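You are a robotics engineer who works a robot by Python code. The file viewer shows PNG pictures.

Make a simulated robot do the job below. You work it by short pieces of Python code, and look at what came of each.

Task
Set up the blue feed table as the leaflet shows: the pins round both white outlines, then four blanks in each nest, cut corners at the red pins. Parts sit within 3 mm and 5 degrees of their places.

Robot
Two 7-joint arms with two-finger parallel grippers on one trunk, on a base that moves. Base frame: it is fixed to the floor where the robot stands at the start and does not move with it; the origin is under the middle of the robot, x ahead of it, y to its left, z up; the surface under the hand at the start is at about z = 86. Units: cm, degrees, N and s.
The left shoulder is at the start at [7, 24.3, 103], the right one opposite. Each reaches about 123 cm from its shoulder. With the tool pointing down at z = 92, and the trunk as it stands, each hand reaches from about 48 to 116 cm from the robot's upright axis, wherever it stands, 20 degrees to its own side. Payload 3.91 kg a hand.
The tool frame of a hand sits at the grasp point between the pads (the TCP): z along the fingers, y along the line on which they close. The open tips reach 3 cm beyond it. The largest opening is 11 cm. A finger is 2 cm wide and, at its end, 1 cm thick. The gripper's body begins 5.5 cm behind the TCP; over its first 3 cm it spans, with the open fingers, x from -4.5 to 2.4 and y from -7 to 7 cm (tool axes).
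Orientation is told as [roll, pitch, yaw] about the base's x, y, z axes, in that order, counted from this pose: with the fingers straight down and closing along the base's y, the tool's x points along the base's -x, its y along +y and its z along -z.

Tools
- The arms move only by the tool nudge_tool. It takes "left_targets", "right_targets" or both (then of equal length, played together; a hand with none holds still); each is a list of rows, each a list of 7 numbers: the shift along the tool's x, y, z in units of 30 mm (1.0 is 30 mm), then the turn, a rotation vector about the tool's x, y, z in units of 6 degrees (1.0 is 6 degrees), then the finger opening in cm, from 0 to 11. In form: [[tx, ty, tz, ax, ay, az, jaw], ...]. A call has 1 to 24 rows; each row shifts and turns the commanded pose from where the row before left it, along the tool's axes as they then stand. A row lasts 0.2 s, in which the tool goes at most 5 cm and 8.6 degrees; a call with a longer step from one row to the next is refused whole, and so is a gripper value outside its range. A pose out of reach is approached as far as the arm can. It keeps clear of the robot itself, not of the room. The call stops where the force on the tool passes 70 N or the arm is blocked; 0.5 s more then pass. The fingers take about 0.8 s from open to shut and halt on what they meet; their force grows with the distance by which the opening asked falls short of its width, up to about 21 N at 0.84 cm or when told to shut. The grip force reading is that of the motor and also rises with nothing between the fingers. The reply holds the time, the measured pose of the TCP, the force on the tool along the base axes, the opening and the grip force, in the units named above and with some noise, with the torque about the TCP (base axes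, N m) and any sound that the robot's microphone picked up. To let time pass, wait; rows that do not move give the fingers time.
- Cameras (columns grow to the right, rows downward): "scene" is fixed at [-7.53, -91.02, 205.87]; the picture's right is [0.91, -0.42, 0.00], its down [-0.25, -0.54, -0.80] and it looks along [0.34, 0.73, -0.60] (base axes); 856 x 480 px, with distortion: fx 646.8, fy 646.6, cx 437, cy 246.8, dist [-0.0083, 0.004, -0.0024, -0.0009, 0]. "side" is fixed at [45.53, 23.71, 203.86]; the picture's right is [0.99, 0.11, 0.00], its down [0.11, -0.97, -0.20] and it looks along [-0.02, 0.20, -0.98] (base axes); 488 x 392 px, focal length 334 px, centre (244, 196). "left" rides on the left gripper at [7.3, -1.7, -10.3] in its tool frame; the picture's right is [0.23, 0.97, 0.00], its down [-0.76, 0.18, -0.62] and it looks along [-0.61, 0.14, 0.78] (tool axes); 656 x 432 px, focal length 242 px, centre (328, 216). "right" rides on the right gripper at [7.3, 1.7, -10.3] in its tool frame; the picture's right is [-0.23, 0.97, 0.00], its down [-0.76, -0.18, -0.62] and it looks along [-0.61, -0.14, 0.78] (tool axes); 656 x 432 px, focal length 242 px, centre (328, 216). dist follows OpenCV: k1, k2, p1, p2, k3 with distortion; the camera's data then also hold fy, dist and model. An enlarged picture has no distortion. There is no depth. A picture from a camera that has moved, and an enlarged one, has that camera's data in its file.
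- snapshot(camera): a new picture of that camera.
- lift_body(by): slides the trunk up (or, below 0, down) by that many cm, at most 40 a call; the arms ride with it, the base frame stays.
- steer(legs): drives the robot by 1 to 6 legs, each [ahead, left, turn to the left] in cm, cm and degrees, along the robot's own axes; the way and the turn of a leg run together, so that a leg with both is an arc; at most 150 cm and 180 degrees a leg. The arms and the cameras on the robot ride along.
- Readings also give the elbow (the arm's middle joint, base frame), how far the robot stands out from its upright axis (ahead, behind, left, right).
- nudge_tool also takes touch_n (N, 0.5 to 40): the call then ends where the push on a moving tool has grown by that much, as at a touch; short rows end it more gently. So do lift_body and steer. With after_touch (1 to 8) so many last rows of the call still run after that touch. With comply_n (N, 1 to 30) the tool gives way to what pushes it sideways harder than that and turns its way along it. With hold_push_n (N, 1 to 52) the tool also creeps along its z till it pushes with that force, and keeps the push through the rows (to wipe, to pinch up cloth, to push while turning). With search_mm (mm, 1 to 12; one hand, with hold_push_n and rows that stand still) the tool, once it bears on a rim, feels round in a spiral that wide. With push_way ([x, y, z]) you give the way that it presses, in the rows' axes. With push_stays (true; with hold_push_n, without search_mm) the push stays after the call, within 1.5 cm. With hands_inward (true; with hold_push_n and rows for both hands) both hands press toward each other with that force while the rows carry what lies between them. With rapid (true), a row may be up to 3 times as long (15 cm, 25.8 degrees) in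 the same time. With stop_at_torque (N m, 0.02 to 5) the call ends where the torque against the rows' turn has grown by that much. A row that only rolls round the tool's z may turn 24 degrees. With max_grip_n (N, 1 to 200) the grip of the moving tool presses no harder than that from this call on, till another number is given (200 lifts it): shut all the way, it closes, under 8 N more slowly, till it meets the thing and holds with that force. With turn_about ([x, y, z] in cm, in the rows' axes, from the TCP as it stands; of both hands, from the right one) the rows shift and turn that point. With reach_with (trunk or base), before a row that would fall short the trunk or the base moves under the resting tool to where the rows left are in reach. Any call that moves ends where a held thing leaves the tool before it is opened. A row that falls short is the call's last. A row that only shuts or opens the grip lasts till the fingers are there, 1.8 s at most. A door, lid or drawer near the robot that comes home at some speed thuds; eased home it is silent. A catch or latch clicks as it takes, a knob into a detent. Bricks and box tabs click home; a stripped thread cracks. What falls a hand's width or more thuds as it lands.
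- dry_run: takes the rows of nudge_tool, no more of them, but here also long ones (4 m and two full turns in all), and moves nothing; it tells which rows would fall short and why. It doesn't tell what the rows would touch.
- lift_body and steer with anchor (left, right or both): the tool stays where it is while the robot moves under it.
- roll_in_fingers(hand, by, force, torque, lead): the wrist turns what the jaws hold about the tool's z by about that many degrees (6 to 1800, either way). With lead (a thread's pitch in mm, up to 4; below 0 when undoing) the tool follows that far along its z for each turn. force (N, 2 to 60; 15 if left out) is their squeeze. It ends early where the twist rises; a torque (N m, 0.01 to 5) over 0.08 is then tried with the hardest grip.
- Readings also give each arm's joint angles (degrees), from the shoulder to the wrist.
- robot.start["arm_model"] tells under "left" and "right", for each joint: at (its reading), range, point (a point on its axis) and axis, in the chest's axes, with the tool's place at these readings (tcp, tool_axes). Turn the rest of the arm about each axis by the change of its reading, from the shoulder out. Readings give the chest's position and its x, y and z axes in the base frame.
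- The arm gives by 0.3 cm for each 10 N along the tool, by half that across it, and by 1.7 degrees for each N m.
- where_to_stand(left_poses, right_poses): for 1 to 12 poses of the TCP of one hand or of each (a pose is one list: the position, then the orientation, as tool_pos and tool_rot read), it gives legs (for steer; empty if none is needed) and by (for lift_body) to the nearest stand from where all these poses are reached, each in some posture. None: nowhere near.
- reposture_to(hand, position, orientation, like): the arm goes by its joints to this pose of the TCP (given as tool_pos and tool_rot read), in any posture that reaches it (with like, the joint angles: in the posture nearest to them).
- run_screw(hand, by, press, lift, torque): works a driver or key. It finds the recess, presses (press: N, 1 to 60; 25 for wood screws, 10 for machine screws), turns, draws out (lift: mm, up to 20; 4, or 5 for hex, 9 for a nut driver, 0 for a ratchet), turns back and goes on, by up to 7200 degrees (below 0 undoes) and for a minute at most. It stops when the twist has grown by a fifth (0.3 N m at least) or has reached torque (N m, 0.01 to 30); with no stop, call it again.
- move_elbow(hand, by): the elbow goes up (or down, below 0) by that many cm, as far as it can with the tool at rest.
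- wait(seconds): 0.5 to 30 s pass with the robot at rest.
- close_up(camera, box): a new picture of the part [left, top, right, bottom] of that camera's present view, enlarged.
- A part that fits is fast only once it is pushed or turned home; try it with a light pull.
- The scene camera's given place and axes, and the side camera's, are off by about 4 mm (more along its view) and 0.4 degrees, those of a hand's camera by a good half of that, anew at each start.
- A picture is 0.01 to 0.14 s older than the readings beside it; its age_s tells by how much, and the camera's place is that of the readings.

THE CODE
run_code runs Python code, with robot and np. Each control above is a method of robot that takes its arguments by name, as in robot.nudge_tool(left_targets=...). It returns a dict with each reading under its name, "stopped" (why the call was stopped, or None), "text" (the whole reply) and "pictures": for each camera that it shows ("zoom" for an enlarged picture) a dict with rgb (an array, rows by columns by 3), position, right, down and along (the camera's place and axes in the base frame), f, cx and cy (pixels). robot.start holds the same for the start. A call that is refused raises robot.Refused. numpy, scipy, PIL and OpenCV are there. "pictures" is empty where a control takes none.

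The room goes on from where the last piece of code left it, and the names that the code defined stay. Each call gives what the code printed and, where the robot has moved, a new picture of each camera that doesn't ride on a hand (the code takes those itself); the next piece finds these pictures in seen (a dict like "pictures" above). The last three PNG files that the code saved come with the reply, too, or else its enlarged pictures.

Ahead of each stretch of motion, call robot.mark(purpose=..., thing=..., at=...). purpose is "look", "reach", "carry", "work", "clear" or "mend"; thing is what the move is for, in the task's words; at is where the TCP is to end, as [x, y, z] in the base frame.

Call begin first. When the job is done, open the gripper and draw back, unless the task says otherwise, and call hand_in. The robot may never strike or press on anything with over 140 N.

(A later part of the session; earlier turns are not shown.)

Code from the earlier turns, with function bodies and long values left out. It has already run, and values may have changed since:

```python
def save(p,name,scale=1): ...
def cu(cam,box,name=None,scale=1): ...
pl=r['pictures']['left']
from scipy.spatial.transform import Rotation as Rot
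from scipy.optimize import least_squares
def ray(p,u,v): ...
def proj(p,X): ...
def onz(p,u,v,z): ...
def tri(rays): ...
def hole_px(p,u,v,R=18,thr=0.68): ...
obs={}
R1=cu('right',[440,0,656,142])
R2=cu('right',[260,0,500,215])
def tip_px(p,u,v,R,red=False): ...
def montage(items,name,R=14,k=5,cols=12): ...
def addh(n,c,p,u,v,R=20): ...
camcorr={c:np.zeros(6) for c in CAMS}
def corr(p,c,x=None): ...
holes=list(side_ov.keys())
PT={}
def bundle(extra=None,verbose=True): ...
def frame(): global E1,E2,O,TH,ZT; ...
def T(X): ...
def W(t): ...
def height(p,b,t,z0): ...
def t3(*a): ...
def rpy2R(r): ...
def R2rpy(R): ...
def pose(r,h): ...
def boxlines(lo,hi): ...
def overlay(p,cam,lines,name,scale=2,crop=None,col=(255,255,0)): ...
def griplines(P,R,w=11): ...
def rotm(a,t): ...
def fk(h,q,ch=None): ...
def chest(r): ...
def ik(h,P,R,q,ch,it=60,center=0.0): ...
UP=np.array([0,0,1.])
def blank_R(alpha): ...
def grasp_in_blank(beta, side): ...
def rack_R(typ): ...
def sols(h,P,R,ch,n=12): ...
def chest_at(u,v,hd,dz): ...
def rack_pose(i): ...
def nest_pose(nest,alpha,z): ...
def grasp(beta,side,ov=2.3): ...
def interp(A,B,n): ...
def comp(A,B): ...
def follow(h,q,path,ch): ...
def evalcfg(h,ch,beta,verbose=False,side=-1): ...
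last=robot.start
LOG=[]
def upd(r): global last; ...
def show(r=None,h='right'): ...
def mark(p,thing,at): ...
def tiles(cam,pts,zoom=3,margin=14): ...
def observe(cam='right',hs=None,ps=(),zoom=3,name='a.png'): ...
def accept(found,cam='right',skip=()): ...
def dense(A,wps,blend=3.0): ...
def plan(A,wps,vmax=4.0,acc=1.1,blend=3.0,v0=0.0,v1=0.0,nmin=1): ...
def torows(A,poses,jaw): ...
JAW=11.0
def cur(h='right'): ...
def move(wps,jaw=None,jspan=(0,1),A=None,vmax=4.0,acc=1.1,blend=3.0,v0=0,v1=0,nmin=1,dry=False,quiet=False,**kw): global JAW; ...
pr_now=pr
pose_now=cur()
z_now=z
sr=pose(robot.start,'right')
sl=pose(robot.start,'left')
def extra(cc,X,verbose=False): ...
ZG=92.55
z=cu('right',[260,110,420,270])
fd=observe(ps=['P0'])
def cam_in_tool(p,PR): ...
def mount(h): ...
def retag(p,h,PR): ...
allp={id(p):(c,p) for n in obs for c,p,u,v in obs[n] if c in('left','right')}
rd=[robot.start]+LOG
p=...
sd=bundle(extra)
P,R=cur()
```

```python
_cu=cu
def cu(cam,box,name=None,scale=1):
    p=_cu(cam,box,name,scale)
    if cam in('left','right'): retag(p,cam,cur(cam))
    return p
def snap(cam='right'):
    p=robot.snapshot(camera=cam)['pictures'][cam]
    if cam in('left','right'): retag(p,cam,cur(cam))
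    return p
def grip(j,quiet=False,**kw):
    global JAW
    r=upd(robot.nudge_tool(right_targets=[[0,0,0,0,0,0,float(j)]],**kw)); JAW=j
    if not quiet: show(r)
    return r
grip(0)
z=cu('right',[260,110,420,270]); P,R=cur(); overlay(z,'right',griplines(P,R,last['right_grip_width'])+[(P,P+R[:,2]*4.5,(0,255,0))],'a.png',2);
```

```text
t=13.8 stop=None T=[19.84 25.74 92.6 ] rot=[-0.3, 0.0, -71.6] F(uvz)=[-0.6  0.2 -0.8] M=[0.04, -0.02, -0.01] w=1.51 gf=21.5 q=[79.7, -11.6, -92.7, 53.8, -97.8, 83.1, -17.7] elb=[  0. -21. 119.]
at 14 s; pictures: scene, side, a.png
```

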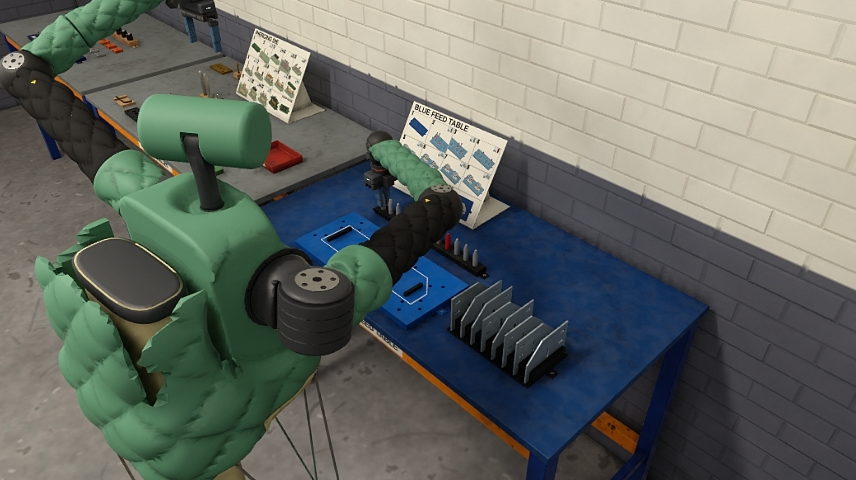

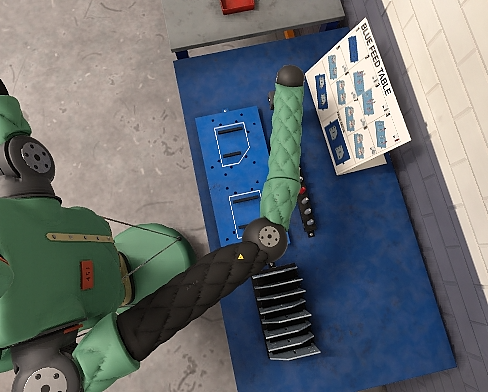

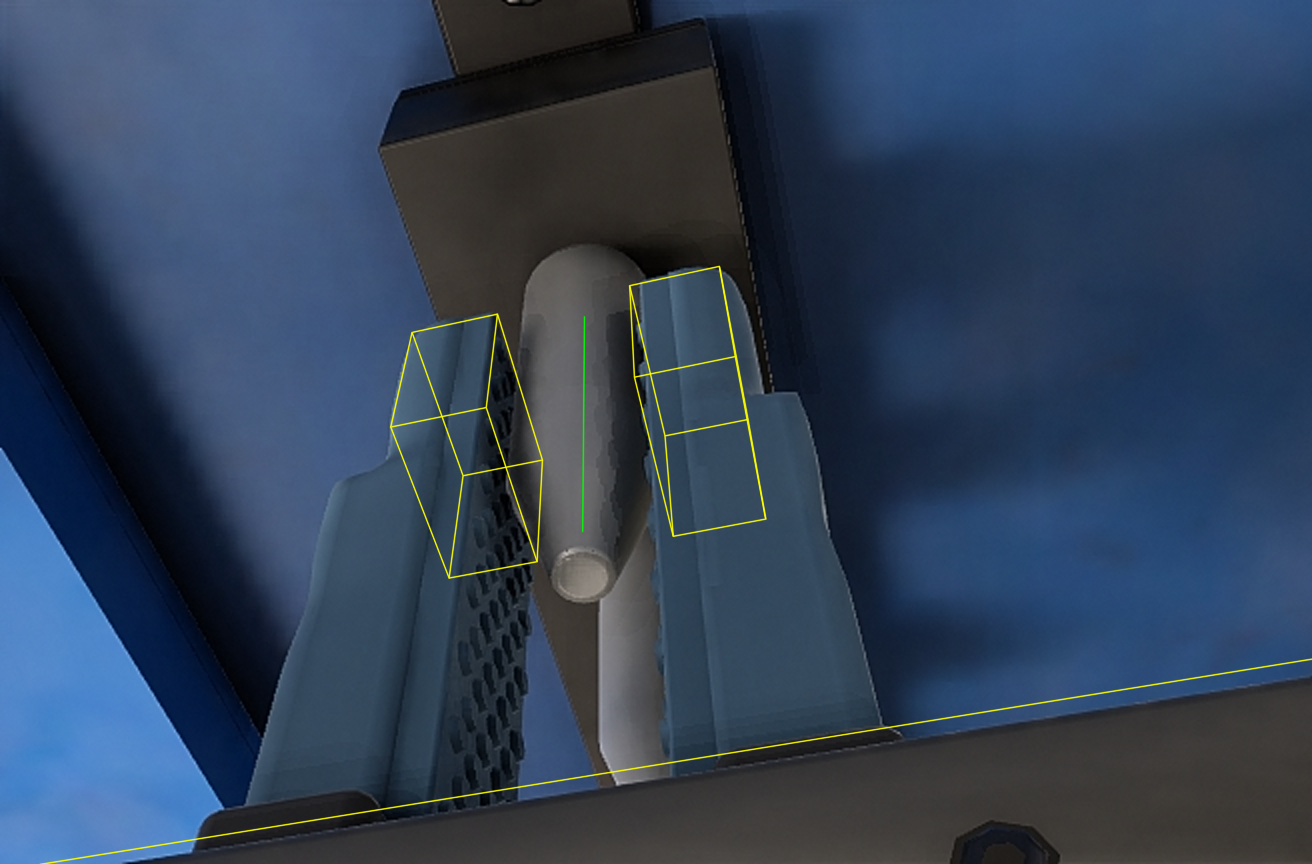

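```python
Rpin=np.array([E2,E1,-UP]).T
P,R=cur(); tgt=np.array([*PT['La'][:2],ZG+2.6])
mark('carry','grey pin 1 to the left outline',[*PT['La'][:2],ZG+0.1])
r=move([(P+UP*5.5,R,2.8),(tgt+UP*3,Rpin,2.5),(tgt,Rpin)],vmax=3.5,acc=0.8); print(T(tgt).round(2))
P,R=cur()
def circ(C,r,R=np.eye(3),col=(255,255,0),n=24):
    pts=[C+R@np.array([r*np.cos(a),r*np.sin(a),0]) for a in np.linspace(0,2*np.pi,n+1)]; return [(a,b,col) for a,b in zip(pts[:-1],pts[1:])]
z=cu('right',[280,100,400,240]); overlay(z,'right',circ(PT['La'],.525)+circ(P+R[:,2]*4.6,.8,R,(0,255,0)),'b.png',2)
fd=observe()
q=corr(robot.start['pictures']['scene'],'scene'); u,v=proj(q,P+R[:,2]*3); zs=cu('scene',[int(u-50),int(v-28),int(u+50),int(v+28)]); overlay(zs,'scene',[(P+R[:,2]*k+R[:,1]*1.3,P+R[:,2]*k+R[:,1]*2) for k in(3,4,5,6,7)],'c.png',1.5);
```

```text
t=17.0 stop=None T=[-2.87 26.43 95.09] rot=[0.2, 0.0, -71.1] F(uvz)=[-0.2 -0.3 -0.7] M=[-0.01, 0.01, 0.0] w=1.51 gf=20.8 q=[80.4, -8.1, -94.9, 85.4, -99.8, 85.3, 10.0] elb=[  1. -24. 119.]
[-3.   26.46 95.15]
Lb2 [2.5 0.7] Lc [2.1 1.7] Lb [1.7 1.3] La2 [-0.1  0.6] Lc2 [3.  1.4]
at 17 s; pictures: scene, side, b.png, a.png, c.png
```

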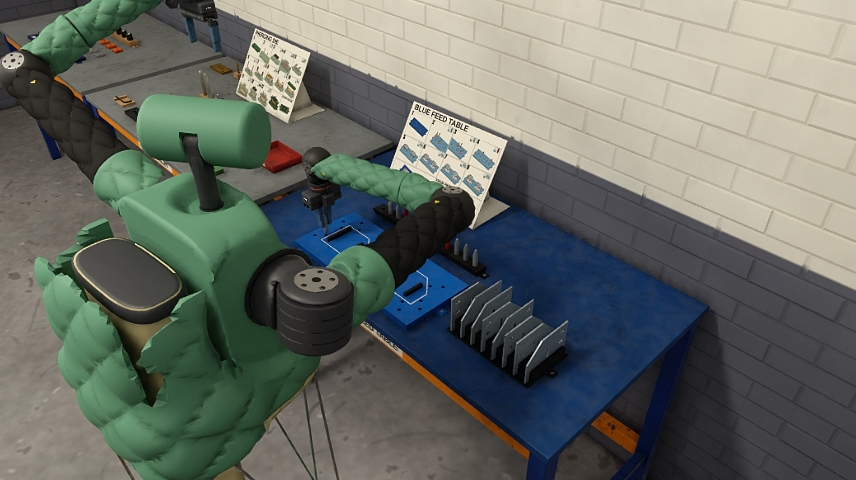

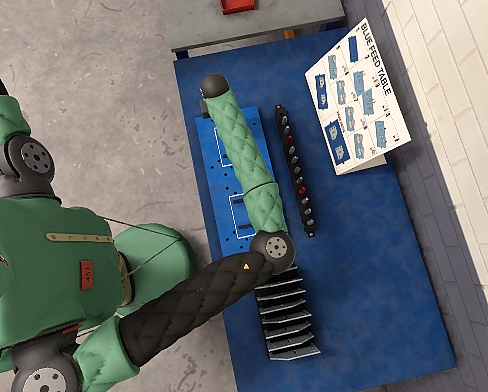

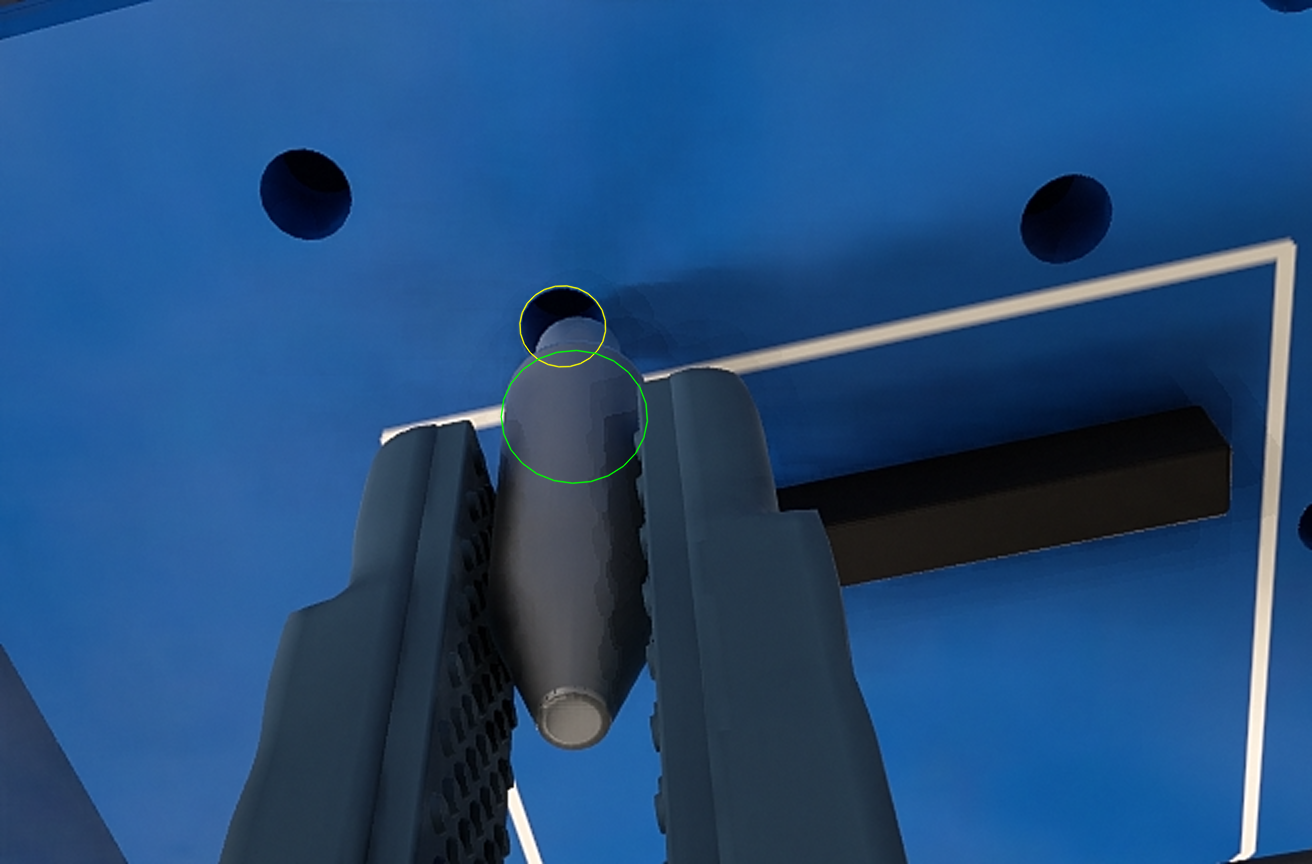

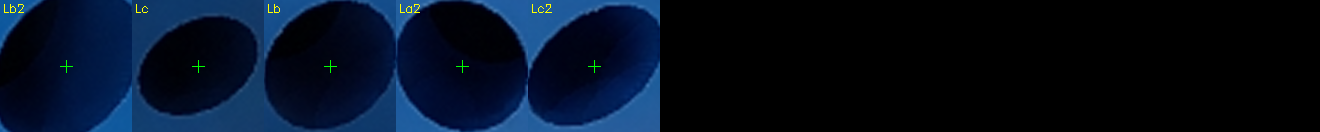

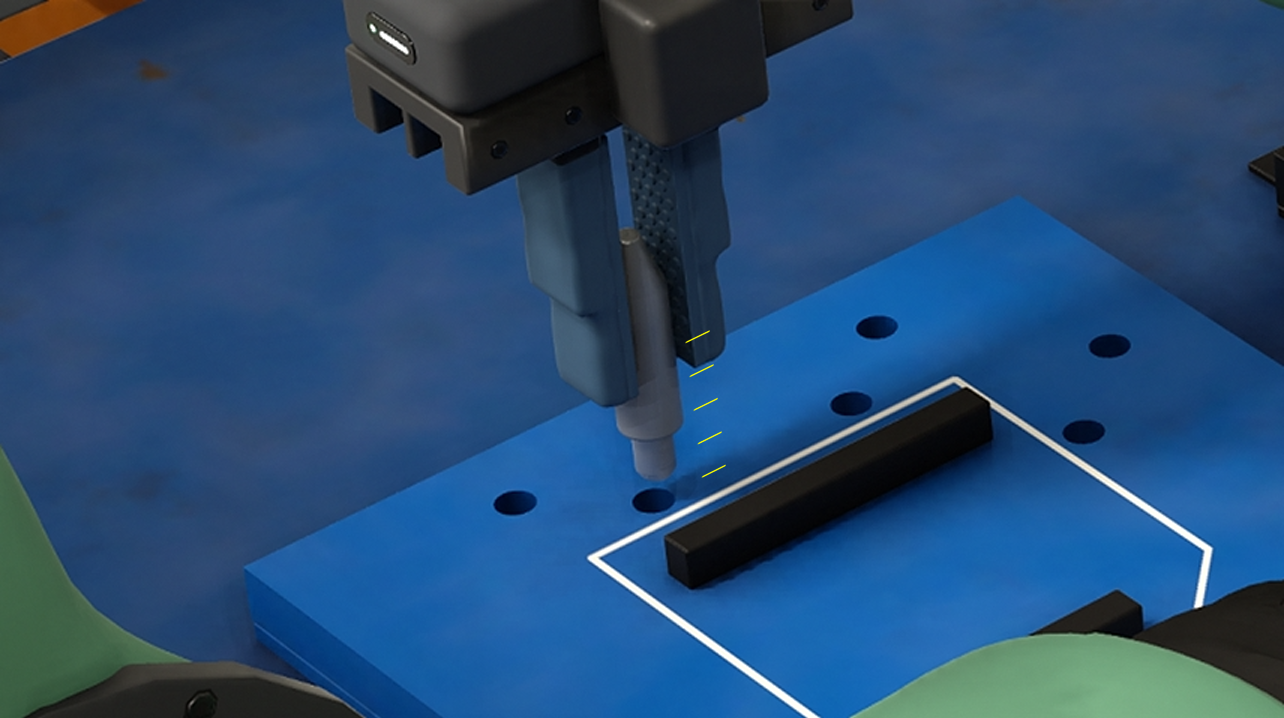

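```python
def local_off(found,cam='right'):
    d=[onz(corr(p,cam),u,v,PT[n][2])-PT[n] for n,p,u,v,*_ in found if n in holes]
    return np.array(d)
def pin_in_hand(ztip,red=False):
    P,R=cur(); zz=cu('right',[280,100,400,240]); q=corr(zz,'right')
    u,v=proj(q,P+R[:,2]*ztip); dia=0.7*zz['f']/((P+R[:,2]*ztip-q['position'])@q['along'])
    return zz,q,u,v,dia
d=local_off(fd); print(d.round(3)); off=d.mean(0)
q=corr(z,'right'); o,dd=ray(q,574/2,719/2); o=R.T@(o-P); dd=R.T@dd; print('tip in tool',(o+dd*(-0.79-o[2])/dd[2]).round(3))
o,dd=ray(q,574/2,341/2); o=R.T@(o-P); dd=R.T@dd; print('shoulder edge in tool',(o+dd*(4.61-o[2])/dd[2]).round(3))
print(T(P).round(2), T(PT['La']+off).round(2))
```

```text
[[ 0.059 -0.008  0.   ]
 [ 0.081 -0.047  0.   ]
 [ 0.051 -0.026  0.   ]
 [-0.002 -0.014  0.   ]
 [ 0.094 -0.026  0.   ]]
tip in tool [ 0.082  0.038 -0.79 ]
shoulder edge in tool [0.878 0.205 4.61 ]
[-2.87 26.43 95.09] [-2.95 26.41 88.06]
at 17 s; pictures: none, as the robot has not moved
```

```python
def local_shift(found,cam='right'):
    f=[x for x in found if x[0] in holes]
    if len(f)==0: return np.zeros(3),0
    def res(t): return np.concatenate([(proj(corr(p,cam),PT[n]+t)-[u,v])/0.6 for n,p,u,v,*_ in f]+[t/np.array([.15,.15,.08])])
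    s=least_squares(res,np.zeros(3),loss='soft_l1'); return s.x,len(f)
t,n=local_shift(fd); print(t.round(3),n); accept(fd)
def lower(xy,zend,R=None,steps=None,**kw):
    A=cur(); R=Rpin if R is None else R
    z=A[0][2]; zs=[]
    while z>zend+1e-6:
        z=max(zend,z-(0.4 if z>zend+1.0 else 0.25)); zs.append(z)
    rv=Rot.from_matrix(R@A[1].T).as_rotvec(); ps=[]
    for k,z in enumerate(zs):
        s=min(1,(k+1)/1.5); ps.append((np.array([*(A[0][:2]+(xy-A[0][:2])*s),z]),Rot.from_rotvec(rv*s).as_matrix()@A[1]))
    r=upd(robot.nudge_tool(right_targets=torows(A,ps,JAW),**kw)); show(r); return r
xy=(PT['La']+t-Rpin@np.array([0.08,0.02,0]))[:2]; print(T(np.array([*xy,0])))
r=lower(xy,92.3,touch_n=8); print(r['text'])
z=cu('right',[280,100,400,240],'a.png',1.5)
```

```text
[0.014 0.01  0.1  ] 5
[-3.0001831  26.38052654  0.        ]
t=19.3 stop=stopped in row 9 (right hand): the force on the tool changed by as much as was asked; the commanded pose now lies on the row's line, as far along as the tool got T=[-3.12 26.35 92.76] rot=[0.1, -0.2, -71.1] F(uvz)=[-0.3 -0.6 -0.6] M=[-0.04, -0.01, -0.03] w=1.5 gf=20.9 q=[79.3, -8.3, -96.2, 84.7, -100.7, 84.3, 9.9] elb=[  1. -24. 118.]
clock: 19.3
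left_tool_pos: [10.4, 102.15, 144.38]
left_tool_rot: [-0.1, 0.2, 24.6]
left_wrist_force: [-0.3, 0.6, -0.4]
left_moment: [-0.03, 0.02, -0.03]
left_grip_width: 11.0
left_finger_force: 0.2
left_joint angles: [16.7, 109.2, 4.8, 96.0, 111.4, -108.9, 7.6]
left_elbow: [-33.97, 83.61, 146.62]
right_tool_pos: [31.27, 72.48, 92.76]
right_tool_rot: [0.1, -0.2, -71.1]
right_wrist_force: [-0.1, -0.7, -0.6]
right_moment: [-0.04, -0.01, -0.03]
right_grip_width: 1.5
right_finger_force: 20.9
right_joint angles: [79.3, -8.3, -96.2, 84.7, -100.7, 84.3, 9.9]
right_elbow: [51.26, 26.5, 117.96]
right joints allow a turn about the tool's z of: [180.0, -180.0]
trunk travel left (down, up): [-72.8, 21.2]
robot x, y, heading: [-7.84, 13.35, 24.8]
stands out: [68.8, 27.0, 84.4, 31.1]
chest position: [-6.99, 14.36, 128.19]
chest axes: [[0.9089, 0.4169, -0.0076], [-0.4169, 0.9089, -0.0068], [0.004, 0.0094, 0.9999]]
stopped in row 9 (right hand): the force on the tool changed by as much as was asked; the commanded pose now lies on the row's line, as far along as the tool got
at 19 s; pictures: scene, side, a.png
```

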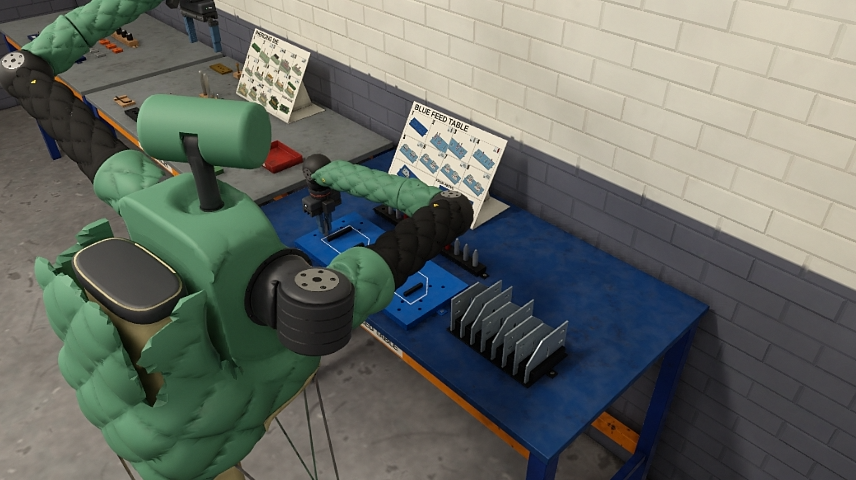

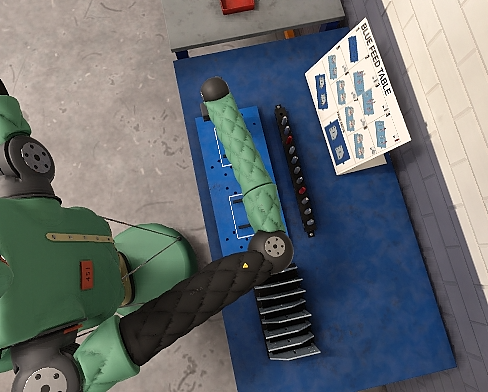

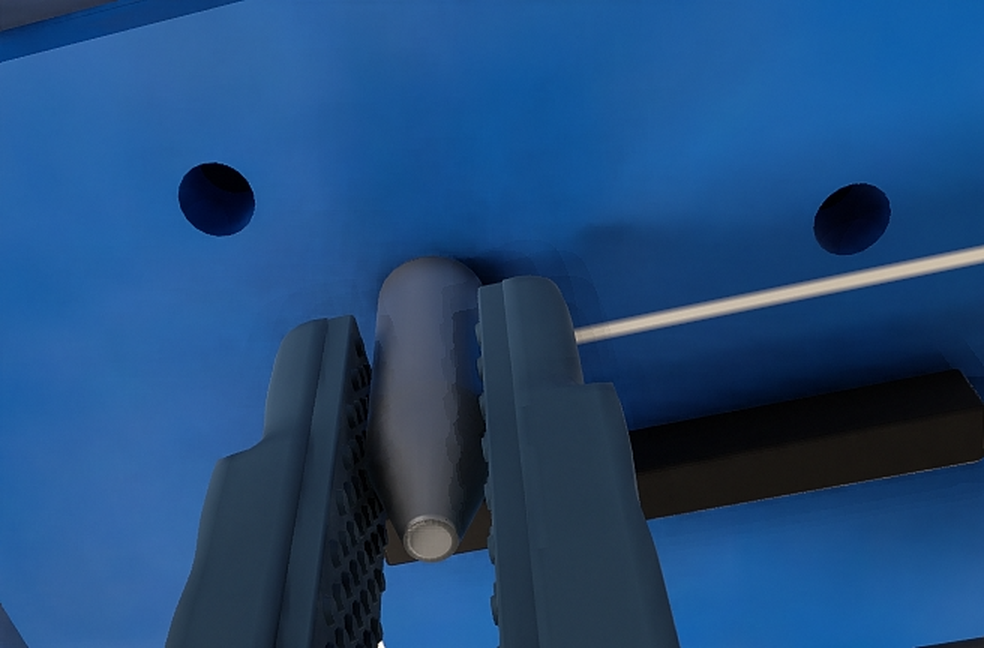

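```python
def scene_at(X,w=100,name=None,lines=(),cam='scene',scale=1.5):
    q=corr(robot.start['pictures'][cam],cam); u,v=proj(q,X); h=w*(0.56 if cam=='scene' else 0.8)
    zs=cu(cam,[int(u-w/2),int(v-h/2),int(u+w/2),int(v+h/2)]); overlay(zs,cam,lines,name,scale); return zs
zs=scene_at(PT['La']+UP*2,50,'a.png',circ(PT['La'],0.8)[::2])
fd=observe(name=None); print(local_shift(fd))
P,R=cur(); q=corr(z,'right')
o,dd=ray(q,432/1.5,539/1.5); o=R.T@(o-P); dd=R.T@dd; print('tip in tool',(o+dd*(-0.79-o[2])/dd[2]).round(3))
```

```text
Lb2 [-6.   6.3] Lc [-4.5  3.8] Lb [-4.6  4.9] 
(array([-6.25876002e-02, -1.17656156e-01,  7.50708199e-06]), 3)
tip in tool [ 0.082  0.054 -0.79 ]
at 19 s; pictures: a.png
```

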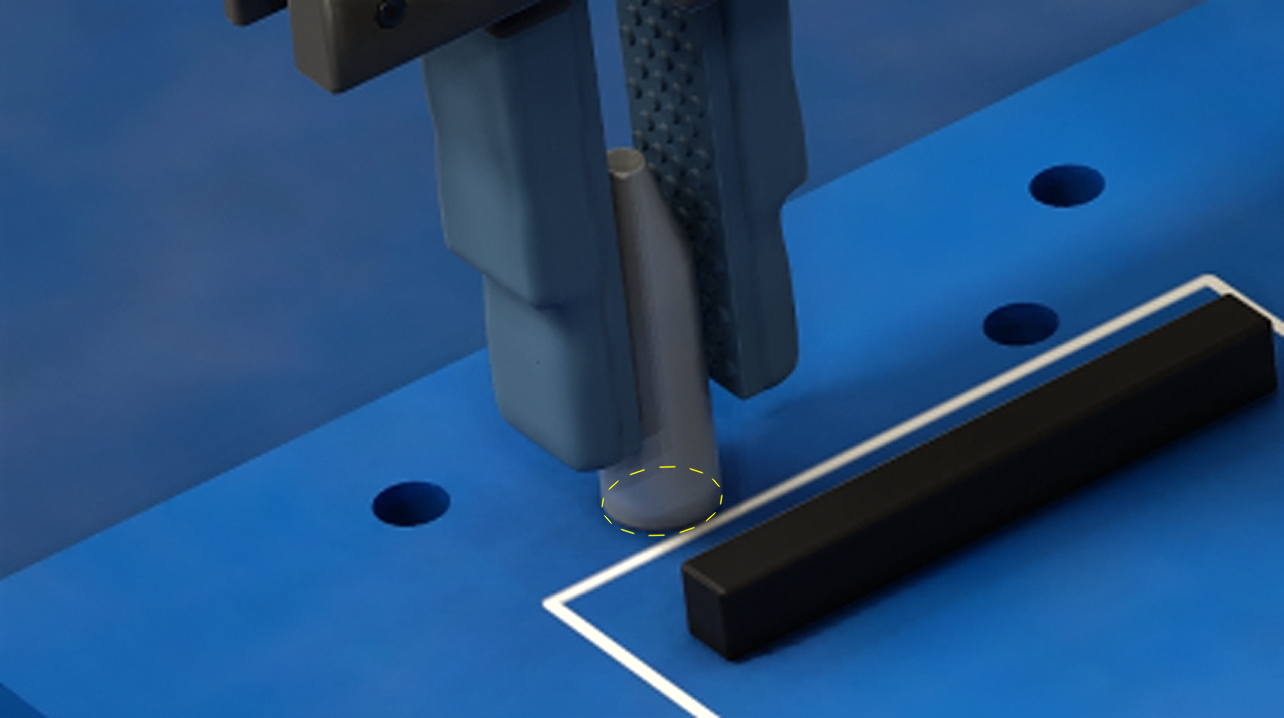

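```python
mark('work','press grey pin 1 home',[*PT['La'][:2],92.6])
r=upd(robot.nudge_tool(right_targets=[[0,0,0.25/3,0,0,0,0],[0,0,0.25/3,0,0,0,0],[0,0,0.15/3,0,0,0,0],[0,0,0,0,0,0,0],[0,0,0,0,0,0,0]])); show(r)
print([l for l in r['text'].split('\n') if not l.startswith(('left','right_','chest','trunk','robot','stands'))])
zs=scene_at(PT['La']+UP*2,50,'a.png',circ(PT['La'],0.8)[::2])
```

```text
t=20.3 stop=None T=[-3.18 26.34 92.76] rot=[0.3, 0.0, -71.1] F(uvz)=[ 3.3 -2.5 13.7] M=[-0.1, -0.06, 0.0] w=1.51 gf=21.2 q=[79.3, -8.5, -96.3, 84.6, -100.9, 84.2, 9.9] elb=[  1. -24. 118.]
['clock: 20.3', "right joints allow a turn about the tool's z of: [180.0, -180.0]"]
at 20 s; pictures: scene, side, a.png
```

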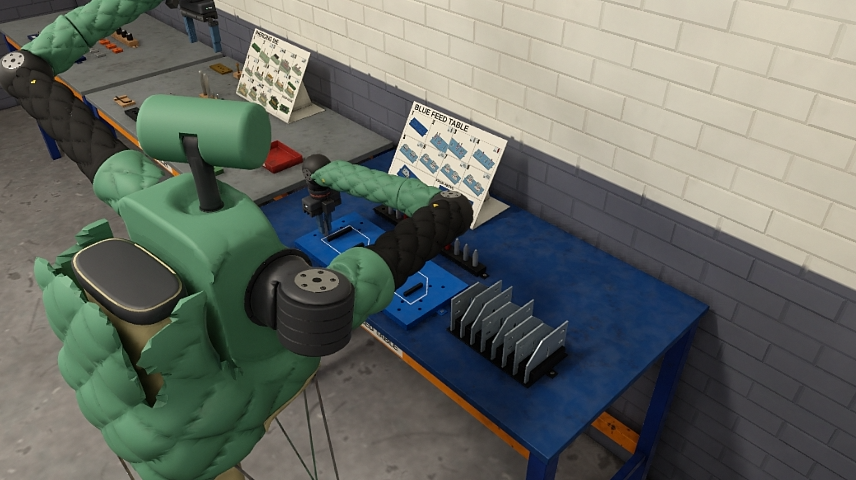

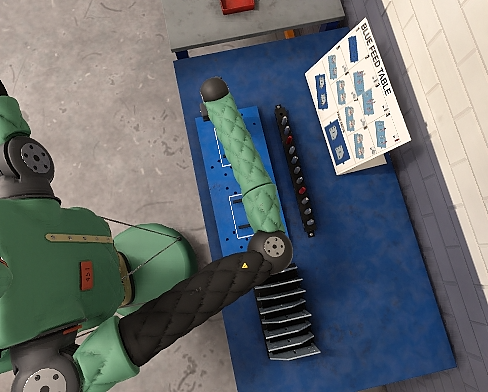

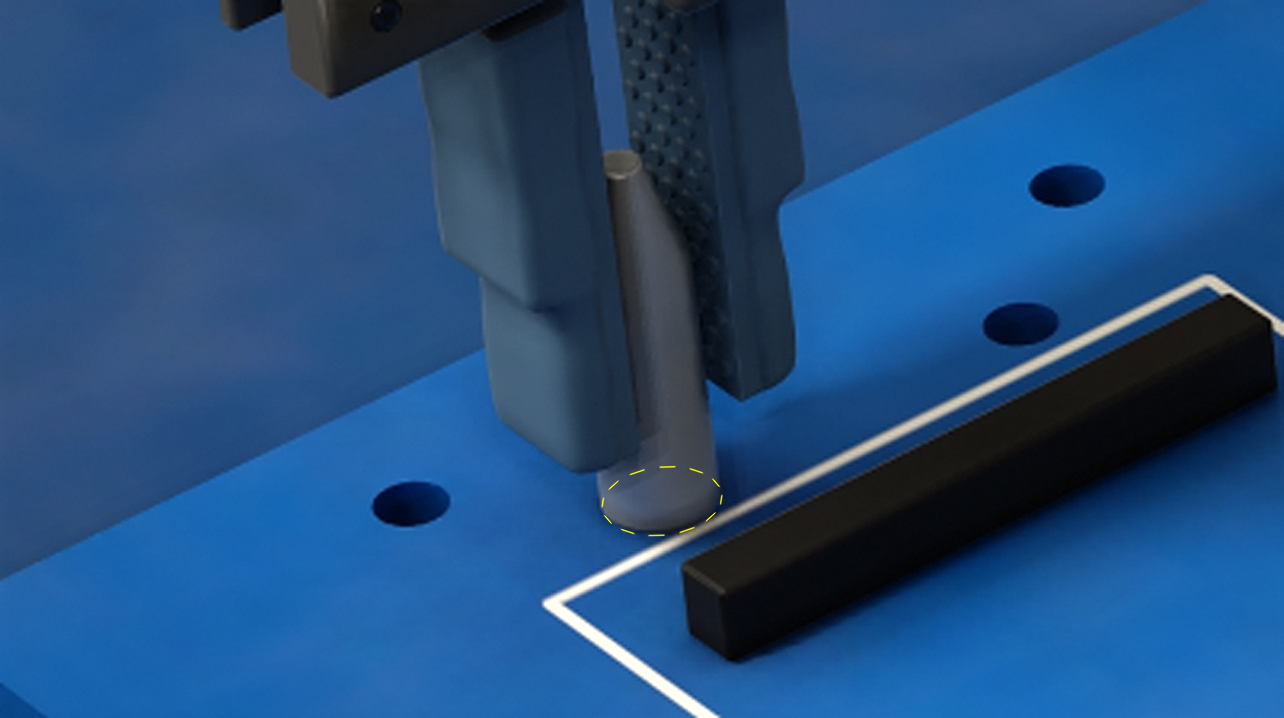

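```python
r=upd(robot.nudge_tool(right_targets=[[0,0,-0.35/3,0,0,0,0],[0,0,-0.35/3,0,0,0,0],[0,0,-0.25/3,0,0,0,0],[0,0,0,0,0,0,0],[0,0,0,0,0,0,0]])); show(r)
zs=scene_at(PT['La']+UP*2,50,'a.png',circ(PT['La'],0.8)[::2])
```

```text
t=21.4 stop=None T=[-3.15 26.29 93.02] rot=[0.3, -0.2, -71.0] F(uvz)=[-0.  -2.5 -1.9] M=[-0.17, -0.13, 0.01] w=1.51 gf=20.9 q=[79.5, -8.4, -96.1, 84.8, -100.6, 84.5, 10.0] elb=[  1. -24. 118.]
at 21 s; pictures: scene, side, a.png
```

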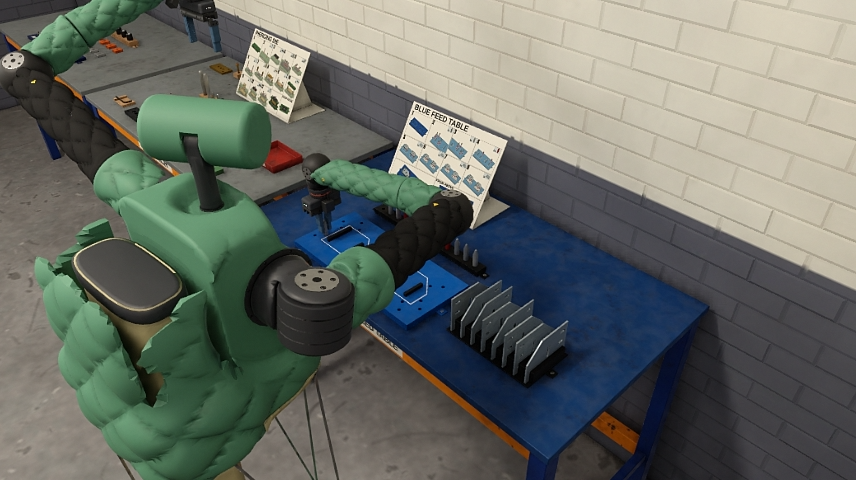

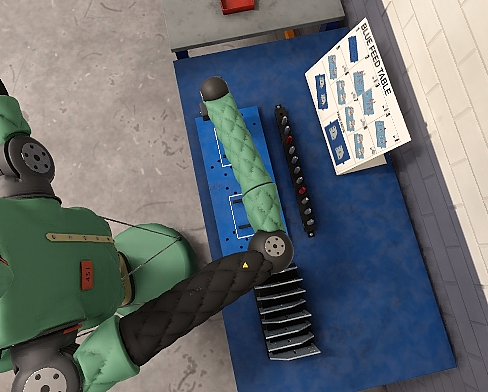

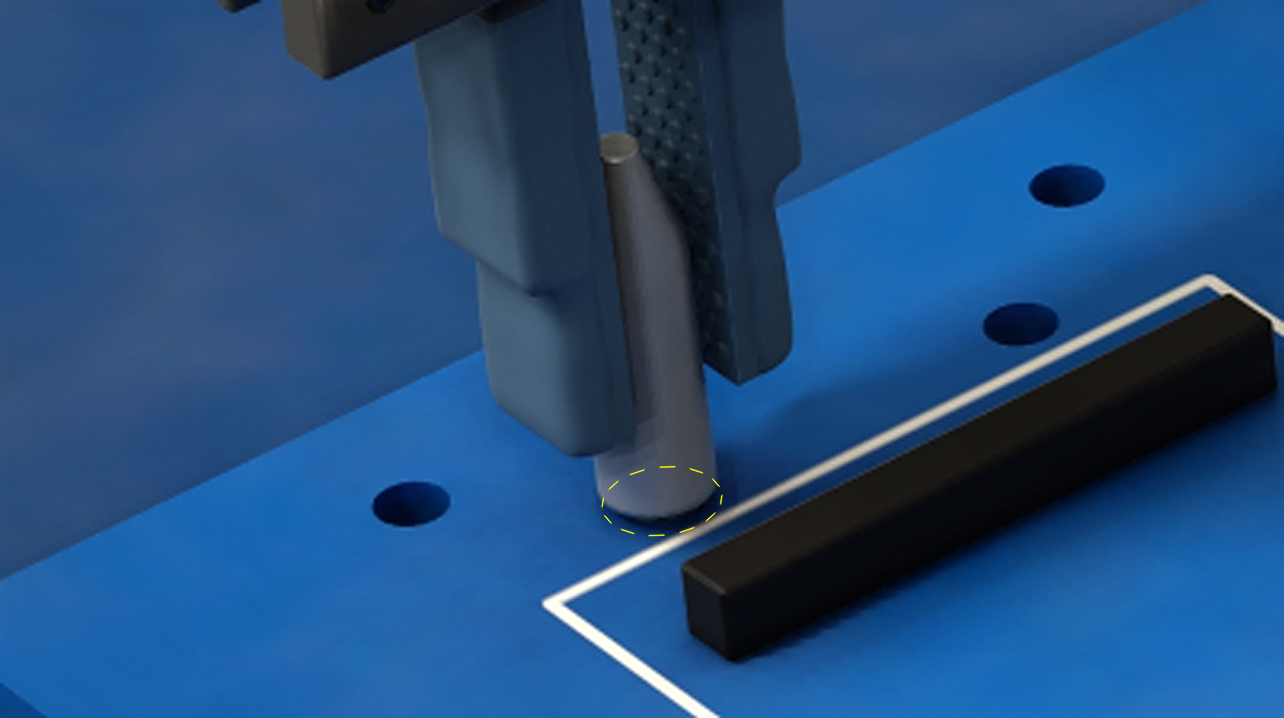

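```python
P,R=cur(); t_=np.array([*(PT['La'][:2]+(-0.05*E1-0.07*E2)[:2]),92.68])
r=move([(t_,Rpin)],vmax=0.25,acc=1)
OPEN=3.6
def release_and_reach(pin,label):
    P,R=cur(); mark('clear','grey pin' if 'red' not in label else 'pin',P+UP*7); grip(OPEN,quiet=True)
    tgt=np.array([*PT[pin][:2],ZG]); mark('reach',label,tgt)
    P,R=cur()
    r=move([(np.array([*P[:2],ZG+7.5]),R,3.0),(tgt+UP*7.5,Rpin,3.0),(tgt,Rpin)],vmax=4,acc=0.9)
    return r
def look_pin(pin,name='a.png'):
    P,R=cur(); zt=(R.T@(PT[pin]-P))[2]
    zz=cu('right',[280,100,400,240]); q=corr(zz,'right'); u,v=proj(q,PT[pin])
    if pin in('P3','P8'): uu,vv=u,v
    else: uu,vv=tip_px(zz,u,v,0.36*zz['f']/((PT[pin]-q['position'])@q['along']))
    o,dd=ray(q,uu,vv); o=R.T@(o-P); dd=R.T@dd; t=o+dd*(zt-o[2])/dd[2]
    print('pin in tool: predicted',(R.T@(PT[pin]-P)).round(2),'seen',t.round(2))
    if name: overlay(zz,'right',circ(P+R@t,0.35,R),name,1.5)
    return t
release_and_reach('P1','grey pin 2 for the left outline'); tp=look_pin('P1')
zs=scene_at(PT['La']+UP*2,50,'b.png',circ(PT['La'],0.8)[::2],scale=1)
```

```text
t=22.1 stop=None T=[-3.11 26.37 92.89] rot=[-0.2, -0.4, -71.5] F(uvz)=[-1.2 -5.5  0.5] M=[-0.28, -0.04, -0.02] w=1.51 gf=20.9 q=[79.2, -8.5, -96.1, 84.3, -100.4, 84.4, 10.1] elb=[  1. -24. 118.]
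t=27.6 stop=None T=[20.22 22.37 92.51] rot=[0.0, -0.4, -71.1] F(uvz)=[ 0.4 -0.  -0.5] M=[-0.02, 0.04, 0.0] w=3.61 gf=0.1 q=[80.5, -7.6, -94.1, 59.0, -97.1, 82.4, -16.8] elb=[  1. -25. 119.]
pin in tool: predicted [-0.37 -0.22 -0.88] seen [-0.49 -0.29 -0.88]
at 28 s; pictures: scene, side, a.png, b.png
```

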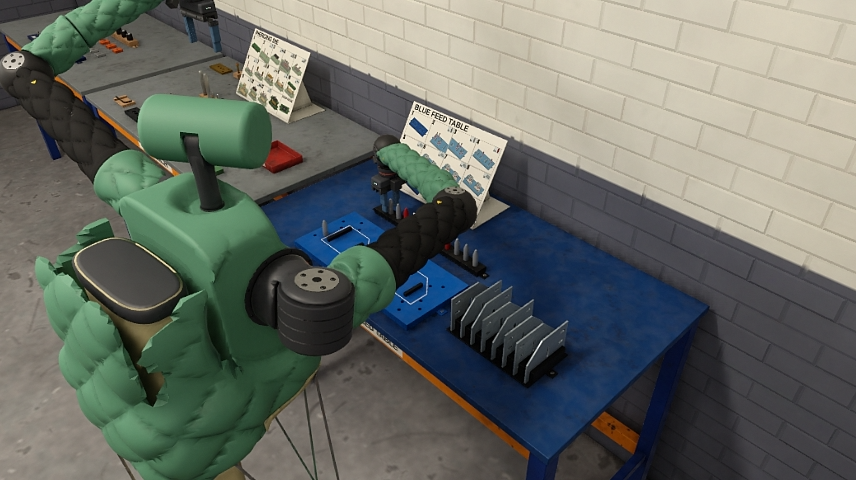

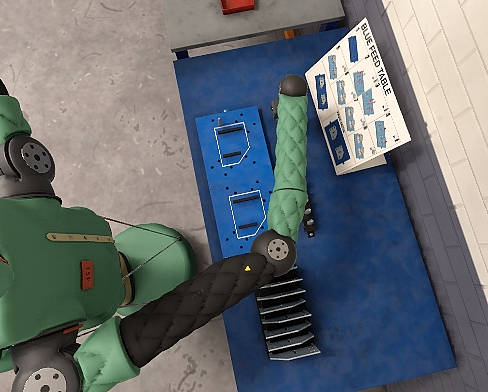

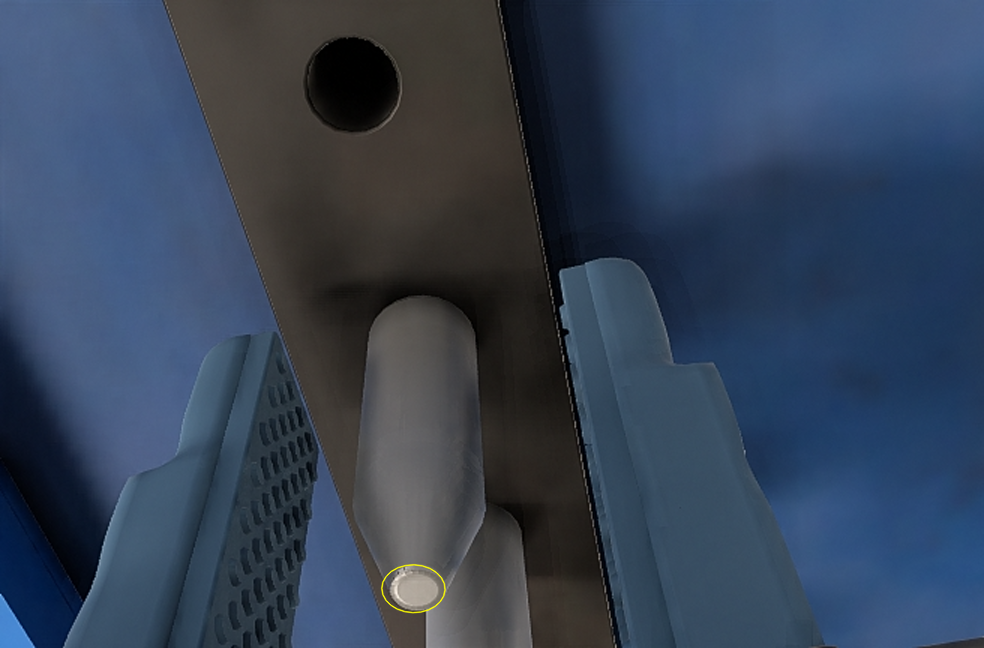

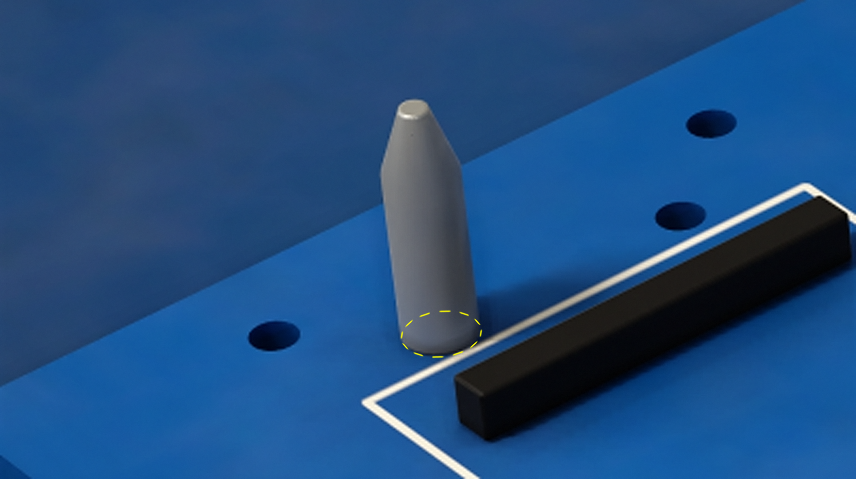

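```python
def skew(a): return np.array([[0,-a[2],a[1]],[a[2],0,-a[0]],[-a[1],a[0],0]])
CMD=cur(); COV=np.diag([.1**2]*3+[np.radians(.4)**2]*3); HIST=[]
def send(rows,**kw):
    global CMD,COV,JAW
    r=upd(robot.nudge_tool(right_targets=rows,**kw))
    P,R=CMD; chain=[(P,R)]
    for w in rows:
        P=P+R@np.array(w[:3])*3; R=R@Rot.from_rotvec(np.radians(np.array(w[3:6])*6)).as_matrix(); chain.append((P,R))
    Pm,Rm=pose(r,'right'); Q=np.zeros((6,6))
    if r['stopped']:
        best=None
        for a,b in zip(chain[:-1],chain[1:]):
            d=b[0]-a[0]
            if d@d<1e-8: continue
            s=np.clip((Pm-a[0])@d/(d@d),0,1); p=a[0]+d*s; e=np.linalg.norm(Pm-p)
            if best is None or e<best[0]: best=(e,p,Rot.from_rotvec(Rot.from_matrix(b[1]@a[1].T).as_rotvec()*s).as_matrix()@a[1],d/np.linalg.norm(d))
        if best: _,P,R,d=best; Q[:3,:3]=np.outer(d,d)*0.15**2+np.eye(3)*0.03**2
    if any(k in kw for k in('hold_push_n','comply_n','search_mm')): P,R=Pm,Rm; Q+=np.diag([.25**2]*3+[np.radians(.4)**2]*3)
    F=np.eye(6); F[:3,3:]=-skew(P-CMD[0]); COV=F@COV@F.T+Q+np.diag([.015**2]*3+[np.radians(.02)**2]*3)
    e=np.concatenate([Pm-P,Rot.from_matrix(Rm@R.T).as_rotvec()])
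    moved=np.linalg.norm(P-CMD[0])>1.0
    HIST.append((r['clock'],T(P).round(2),np.array([e[:3]@E1,e[:3]@E2,e[2]]).round(2),np.degrees(e[3:]).round(2)))
    if moved and not r['stopped'] and np.linalg.norm(np.array(r['right_wrist_force'])[:2])<2.5 and r['right_wrist_force'][2]<2:
        K=COV@np.linalg.inv(COV+np.diag([.1**2]*3+[np.radians(.3)**2]*3)); dx=K@e; COV=(np.eye(6)-K)@COV
        P=P+dx[:3]; R=Rot.from_rotvec(dx[3:]).as_matrix()@R
    CMD=(P,R); JAW=rows[-1][6]
    return r
def move(wps,jaw=None,jspan=(0,1),vmax=4.0,acc=1.1,blend=3.0,v0=0,v1=0,nmin=1,dry=False,quiet=False,pre=(),post=(),**kw):
    A=CMD; ps=plan(A,wps,vmax,acc,blend,v0,v1,nmin); n=len(ps)
    j0=pre[-1][6] if len(pre) else JAW
    j1=j0 if jaw is None else jaw
    js=[j0+(j1-j0)*float(np.clip(((k+1)/n-jspan[0])/(jspan[1]-jspan[0]),0,1)) for k in range(n)]
    rows=list(pre)+torows(A,ps,js)+list(post)
    if dry: print(len(rows),'rows'); return robot.dry_run(right_targets=rows[:24])
    for k in range(0,len(rows),24):
        r=send(rows[k:k+24],**kw)
        if r['stopped']: break
    if not quiet: show(r); print('   track err',HIST[-1][2:])
    return r
def grip(j,quiet=False,**kw):
    r=send([[0,0,0,0,0,0,float(j)]],**kw)
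    if not quiet: show(r)
    return r
def close_on(t):
    rows=[]
    if np.hypot(t[0],t[1])>0.15: rows=[[float(t[0]/3),float(t[1]/3),0,0,0,0,JAW-0.7],[0,0,0,0,0,0,JAW-1.3]]
    r=send(rows+[[0,0,0,0,0,0,0]]); show(r); return r
def lower(xy,zend,**kw):
    # xy: lateral shift wanted (world), applied to the commanded pose
    A=CMD; z=A[0][2]; zs=[]
    while z>zend+1e-6:
        z=max(zend,z-(0.45 if z>zend+1.1 else 0.25)); zs.append(z)
    ps=[(np.array([*(A[0][:2]+xy*min(1,(k+1)/1.3)),z]),A[1]) for k,z in enumerate(zs)]
    r=send(torows(A,ps,JAW),**kw); show(r); return r
def carry(hole,label):
    P,R=CMD; tgt=np.array([*PT[hole][:2],ZG+2.7]); mark('carry',label,[*PT[hole][:2],ZG+0.2])
    return move([(np.array([*P[:2],ZG+8.8]),R,4.0),(np.array([*tgt[:2],ZG+8.8]),Rpin,3.0),(tgt,Rpin)],vmax=4,acc=0.9)
def aim(hole,ztip,red=False,name='a.png'):
    near=[n for n in holes if np.linalg.norm(PT[n]-PT[hole])<13 and n!=hole and n not in FILLED]
    fd=observe(hs=near,name=None); t,n=local_shift(fd)
    P,R=cur(); zz=cu('right',[280,100,400,240]); q=corr(zz,'right'); X=P+R[:,2]*ztip; u,v=proj(q,X)
    uu,vv=tip_px(zz,u,v,0.36*zz['f']/((X-q['position'])@q['along']),red)
    o,dd=ray(q,uu,vv); o=R.T@(o-P); dd=R.T@dd; tp=o+dd*(ztip-o[2])/dd[2]
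    stub=P+R@np.array([np.clip(tp[0],-.3,.3),0.03,ztip+6.9]); d=(PT[hole]+t-stub)
    print(n,'holes, shift',t.round(2),'pin in hand',tp.round(2),'need (u,v)',round(d@E1,2),round(d@E2,2))
    if name: overlay(zz,'right',circ(PT[hole]+t,.525)+circ(P+R@tp,0.35,R,(0,255,0))+circ(P+R@np.array([tp[0],0.03,ztip+5.4]),0.8,R,(0,255,0)),name,1.5)
    return d[:2],fd
FILLED=['La']
r=close_on(tp); ztip=cur()[0][2]-PT['P1'][2]
carry('Le','grey pin 2 to the left outline'); d,fd=aim('Le',ztip)
```

```text
t=28.6 stop=None T=[19.97 21.92 92.57] rot=[0.0, -0.4, -71.1] F(uvz)=[-0.2 -0.3 -0.2] M=[-0.02, -0.04, 0.0] w=1.53 gf=21.3 q=[80.5, -6.8, -94.2, 60.4, -97.1, 82.5, -16.1] elb=[  2. -25. 119.]
t=32.0 stop=None T=[-6.59 12.96 95.18] rot=[0.0, 0.1, -71.1] F(uvz)=[ 0.2  0.9 -0.6] M=[0.04, 0.01, 0.01] w=1.53 gf=20.8 q=[80.3, 5.2, -95.9, 105.5, -101.6, 85.8, 17.0] elb=[  4. -37. 119.]
   track err (array([-0.17,  0.16, -0.07]), array([0.09, 0.03, 0.18]))
Ld [-2.1  1.5] Lr2 [-2.1  2.3] Lr [-2.1  2.6] 
3 holes, shift [-0.04 -0.05  0.02] pin in hand [-0.04 -0.01 -0.82] need (u,v) 0.08 -0.16
at 32 s; pictures: scene, side, a.png
```

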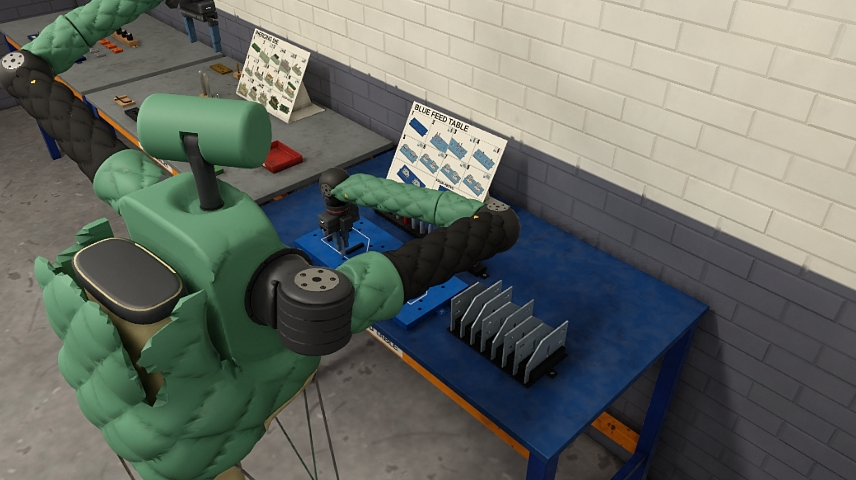

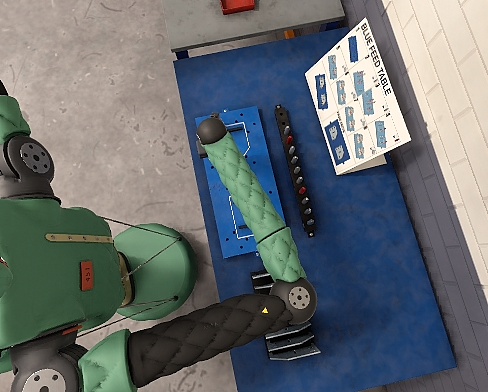

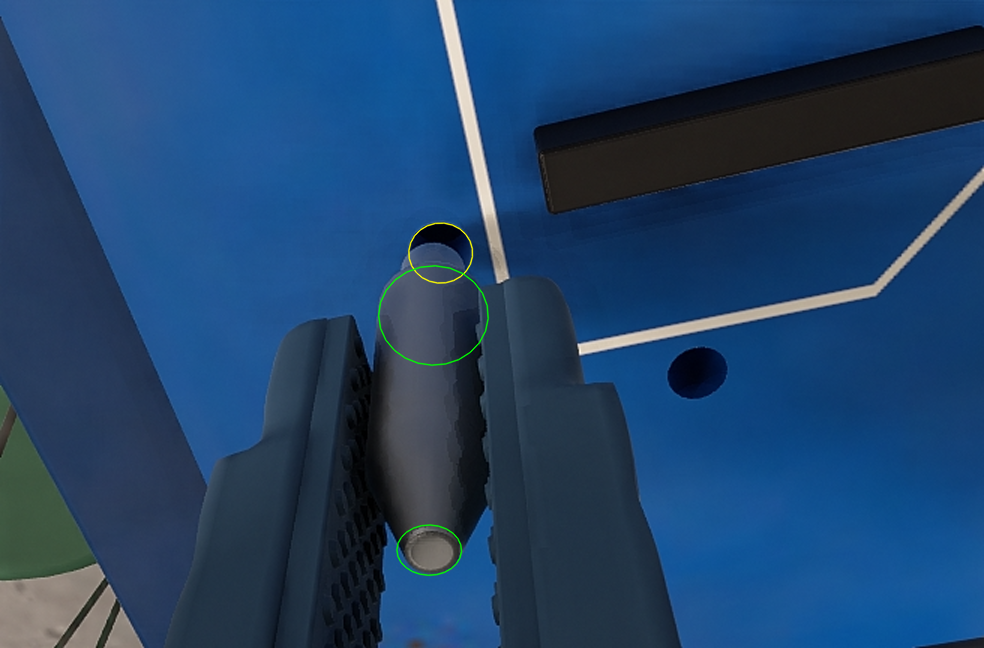

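```python
def seat(hole,d,ztip,gain=0.8):
    zs=PT['P1'][2]+ztip+0.16
    r=lower(d*gain,zs-0.5,touch_n=6)
    z=cur()[0][2]; ok=z<zs+0.22
    print('seat expected',round(zs,2),'got',z,'OK' if ok else 'NOT SEATED')
    if ok: FILLED.append(hole)
    return ok
def release_and_reach(pin,label,prev='grey pin'):
    P,R=CMD; mark('clear',prev,P+UP*7); grip(OPEN,quiet=True)
    tgt=np.array([*PT[pin][:2],ZG]); mark('reach',label,tgt)
    P,R=CMD
    return move([(np.array([*P[:2],ZG+7.5]),R,3.0),(tgt+UP*7.5,Rpin,3.0),(tgt,Rpin)],vmax=4,acc=0.9)
accept(fd)
if seat('Le',d,ztip):
    release_and_reach('P2','grey pin 3 for the left outline'); tp=look_pin('P2')
```

```text
t=33.4 stop=stopped in row 4 (right hand): the force on the tool changed by as much as was asked; the commanded pose now lies on the row's line, as far along as the tool got T=[-6.38 12.92 94.29] rot=[0.0, 0.0, -71.1] F(uvz)=[-0.1 -0.1 -0.1] M=[0.02, -0.04, 0.02] w=1.53 gf=21.1 q=[79.8, 5.2, -96.5, 105.0, -102.2, 85.3, 16.7] elb=[  4. -36. 118.]
seat expected 92.73 got 94.29 NOT SEATED
at 33 s; pictures: scene, side
```

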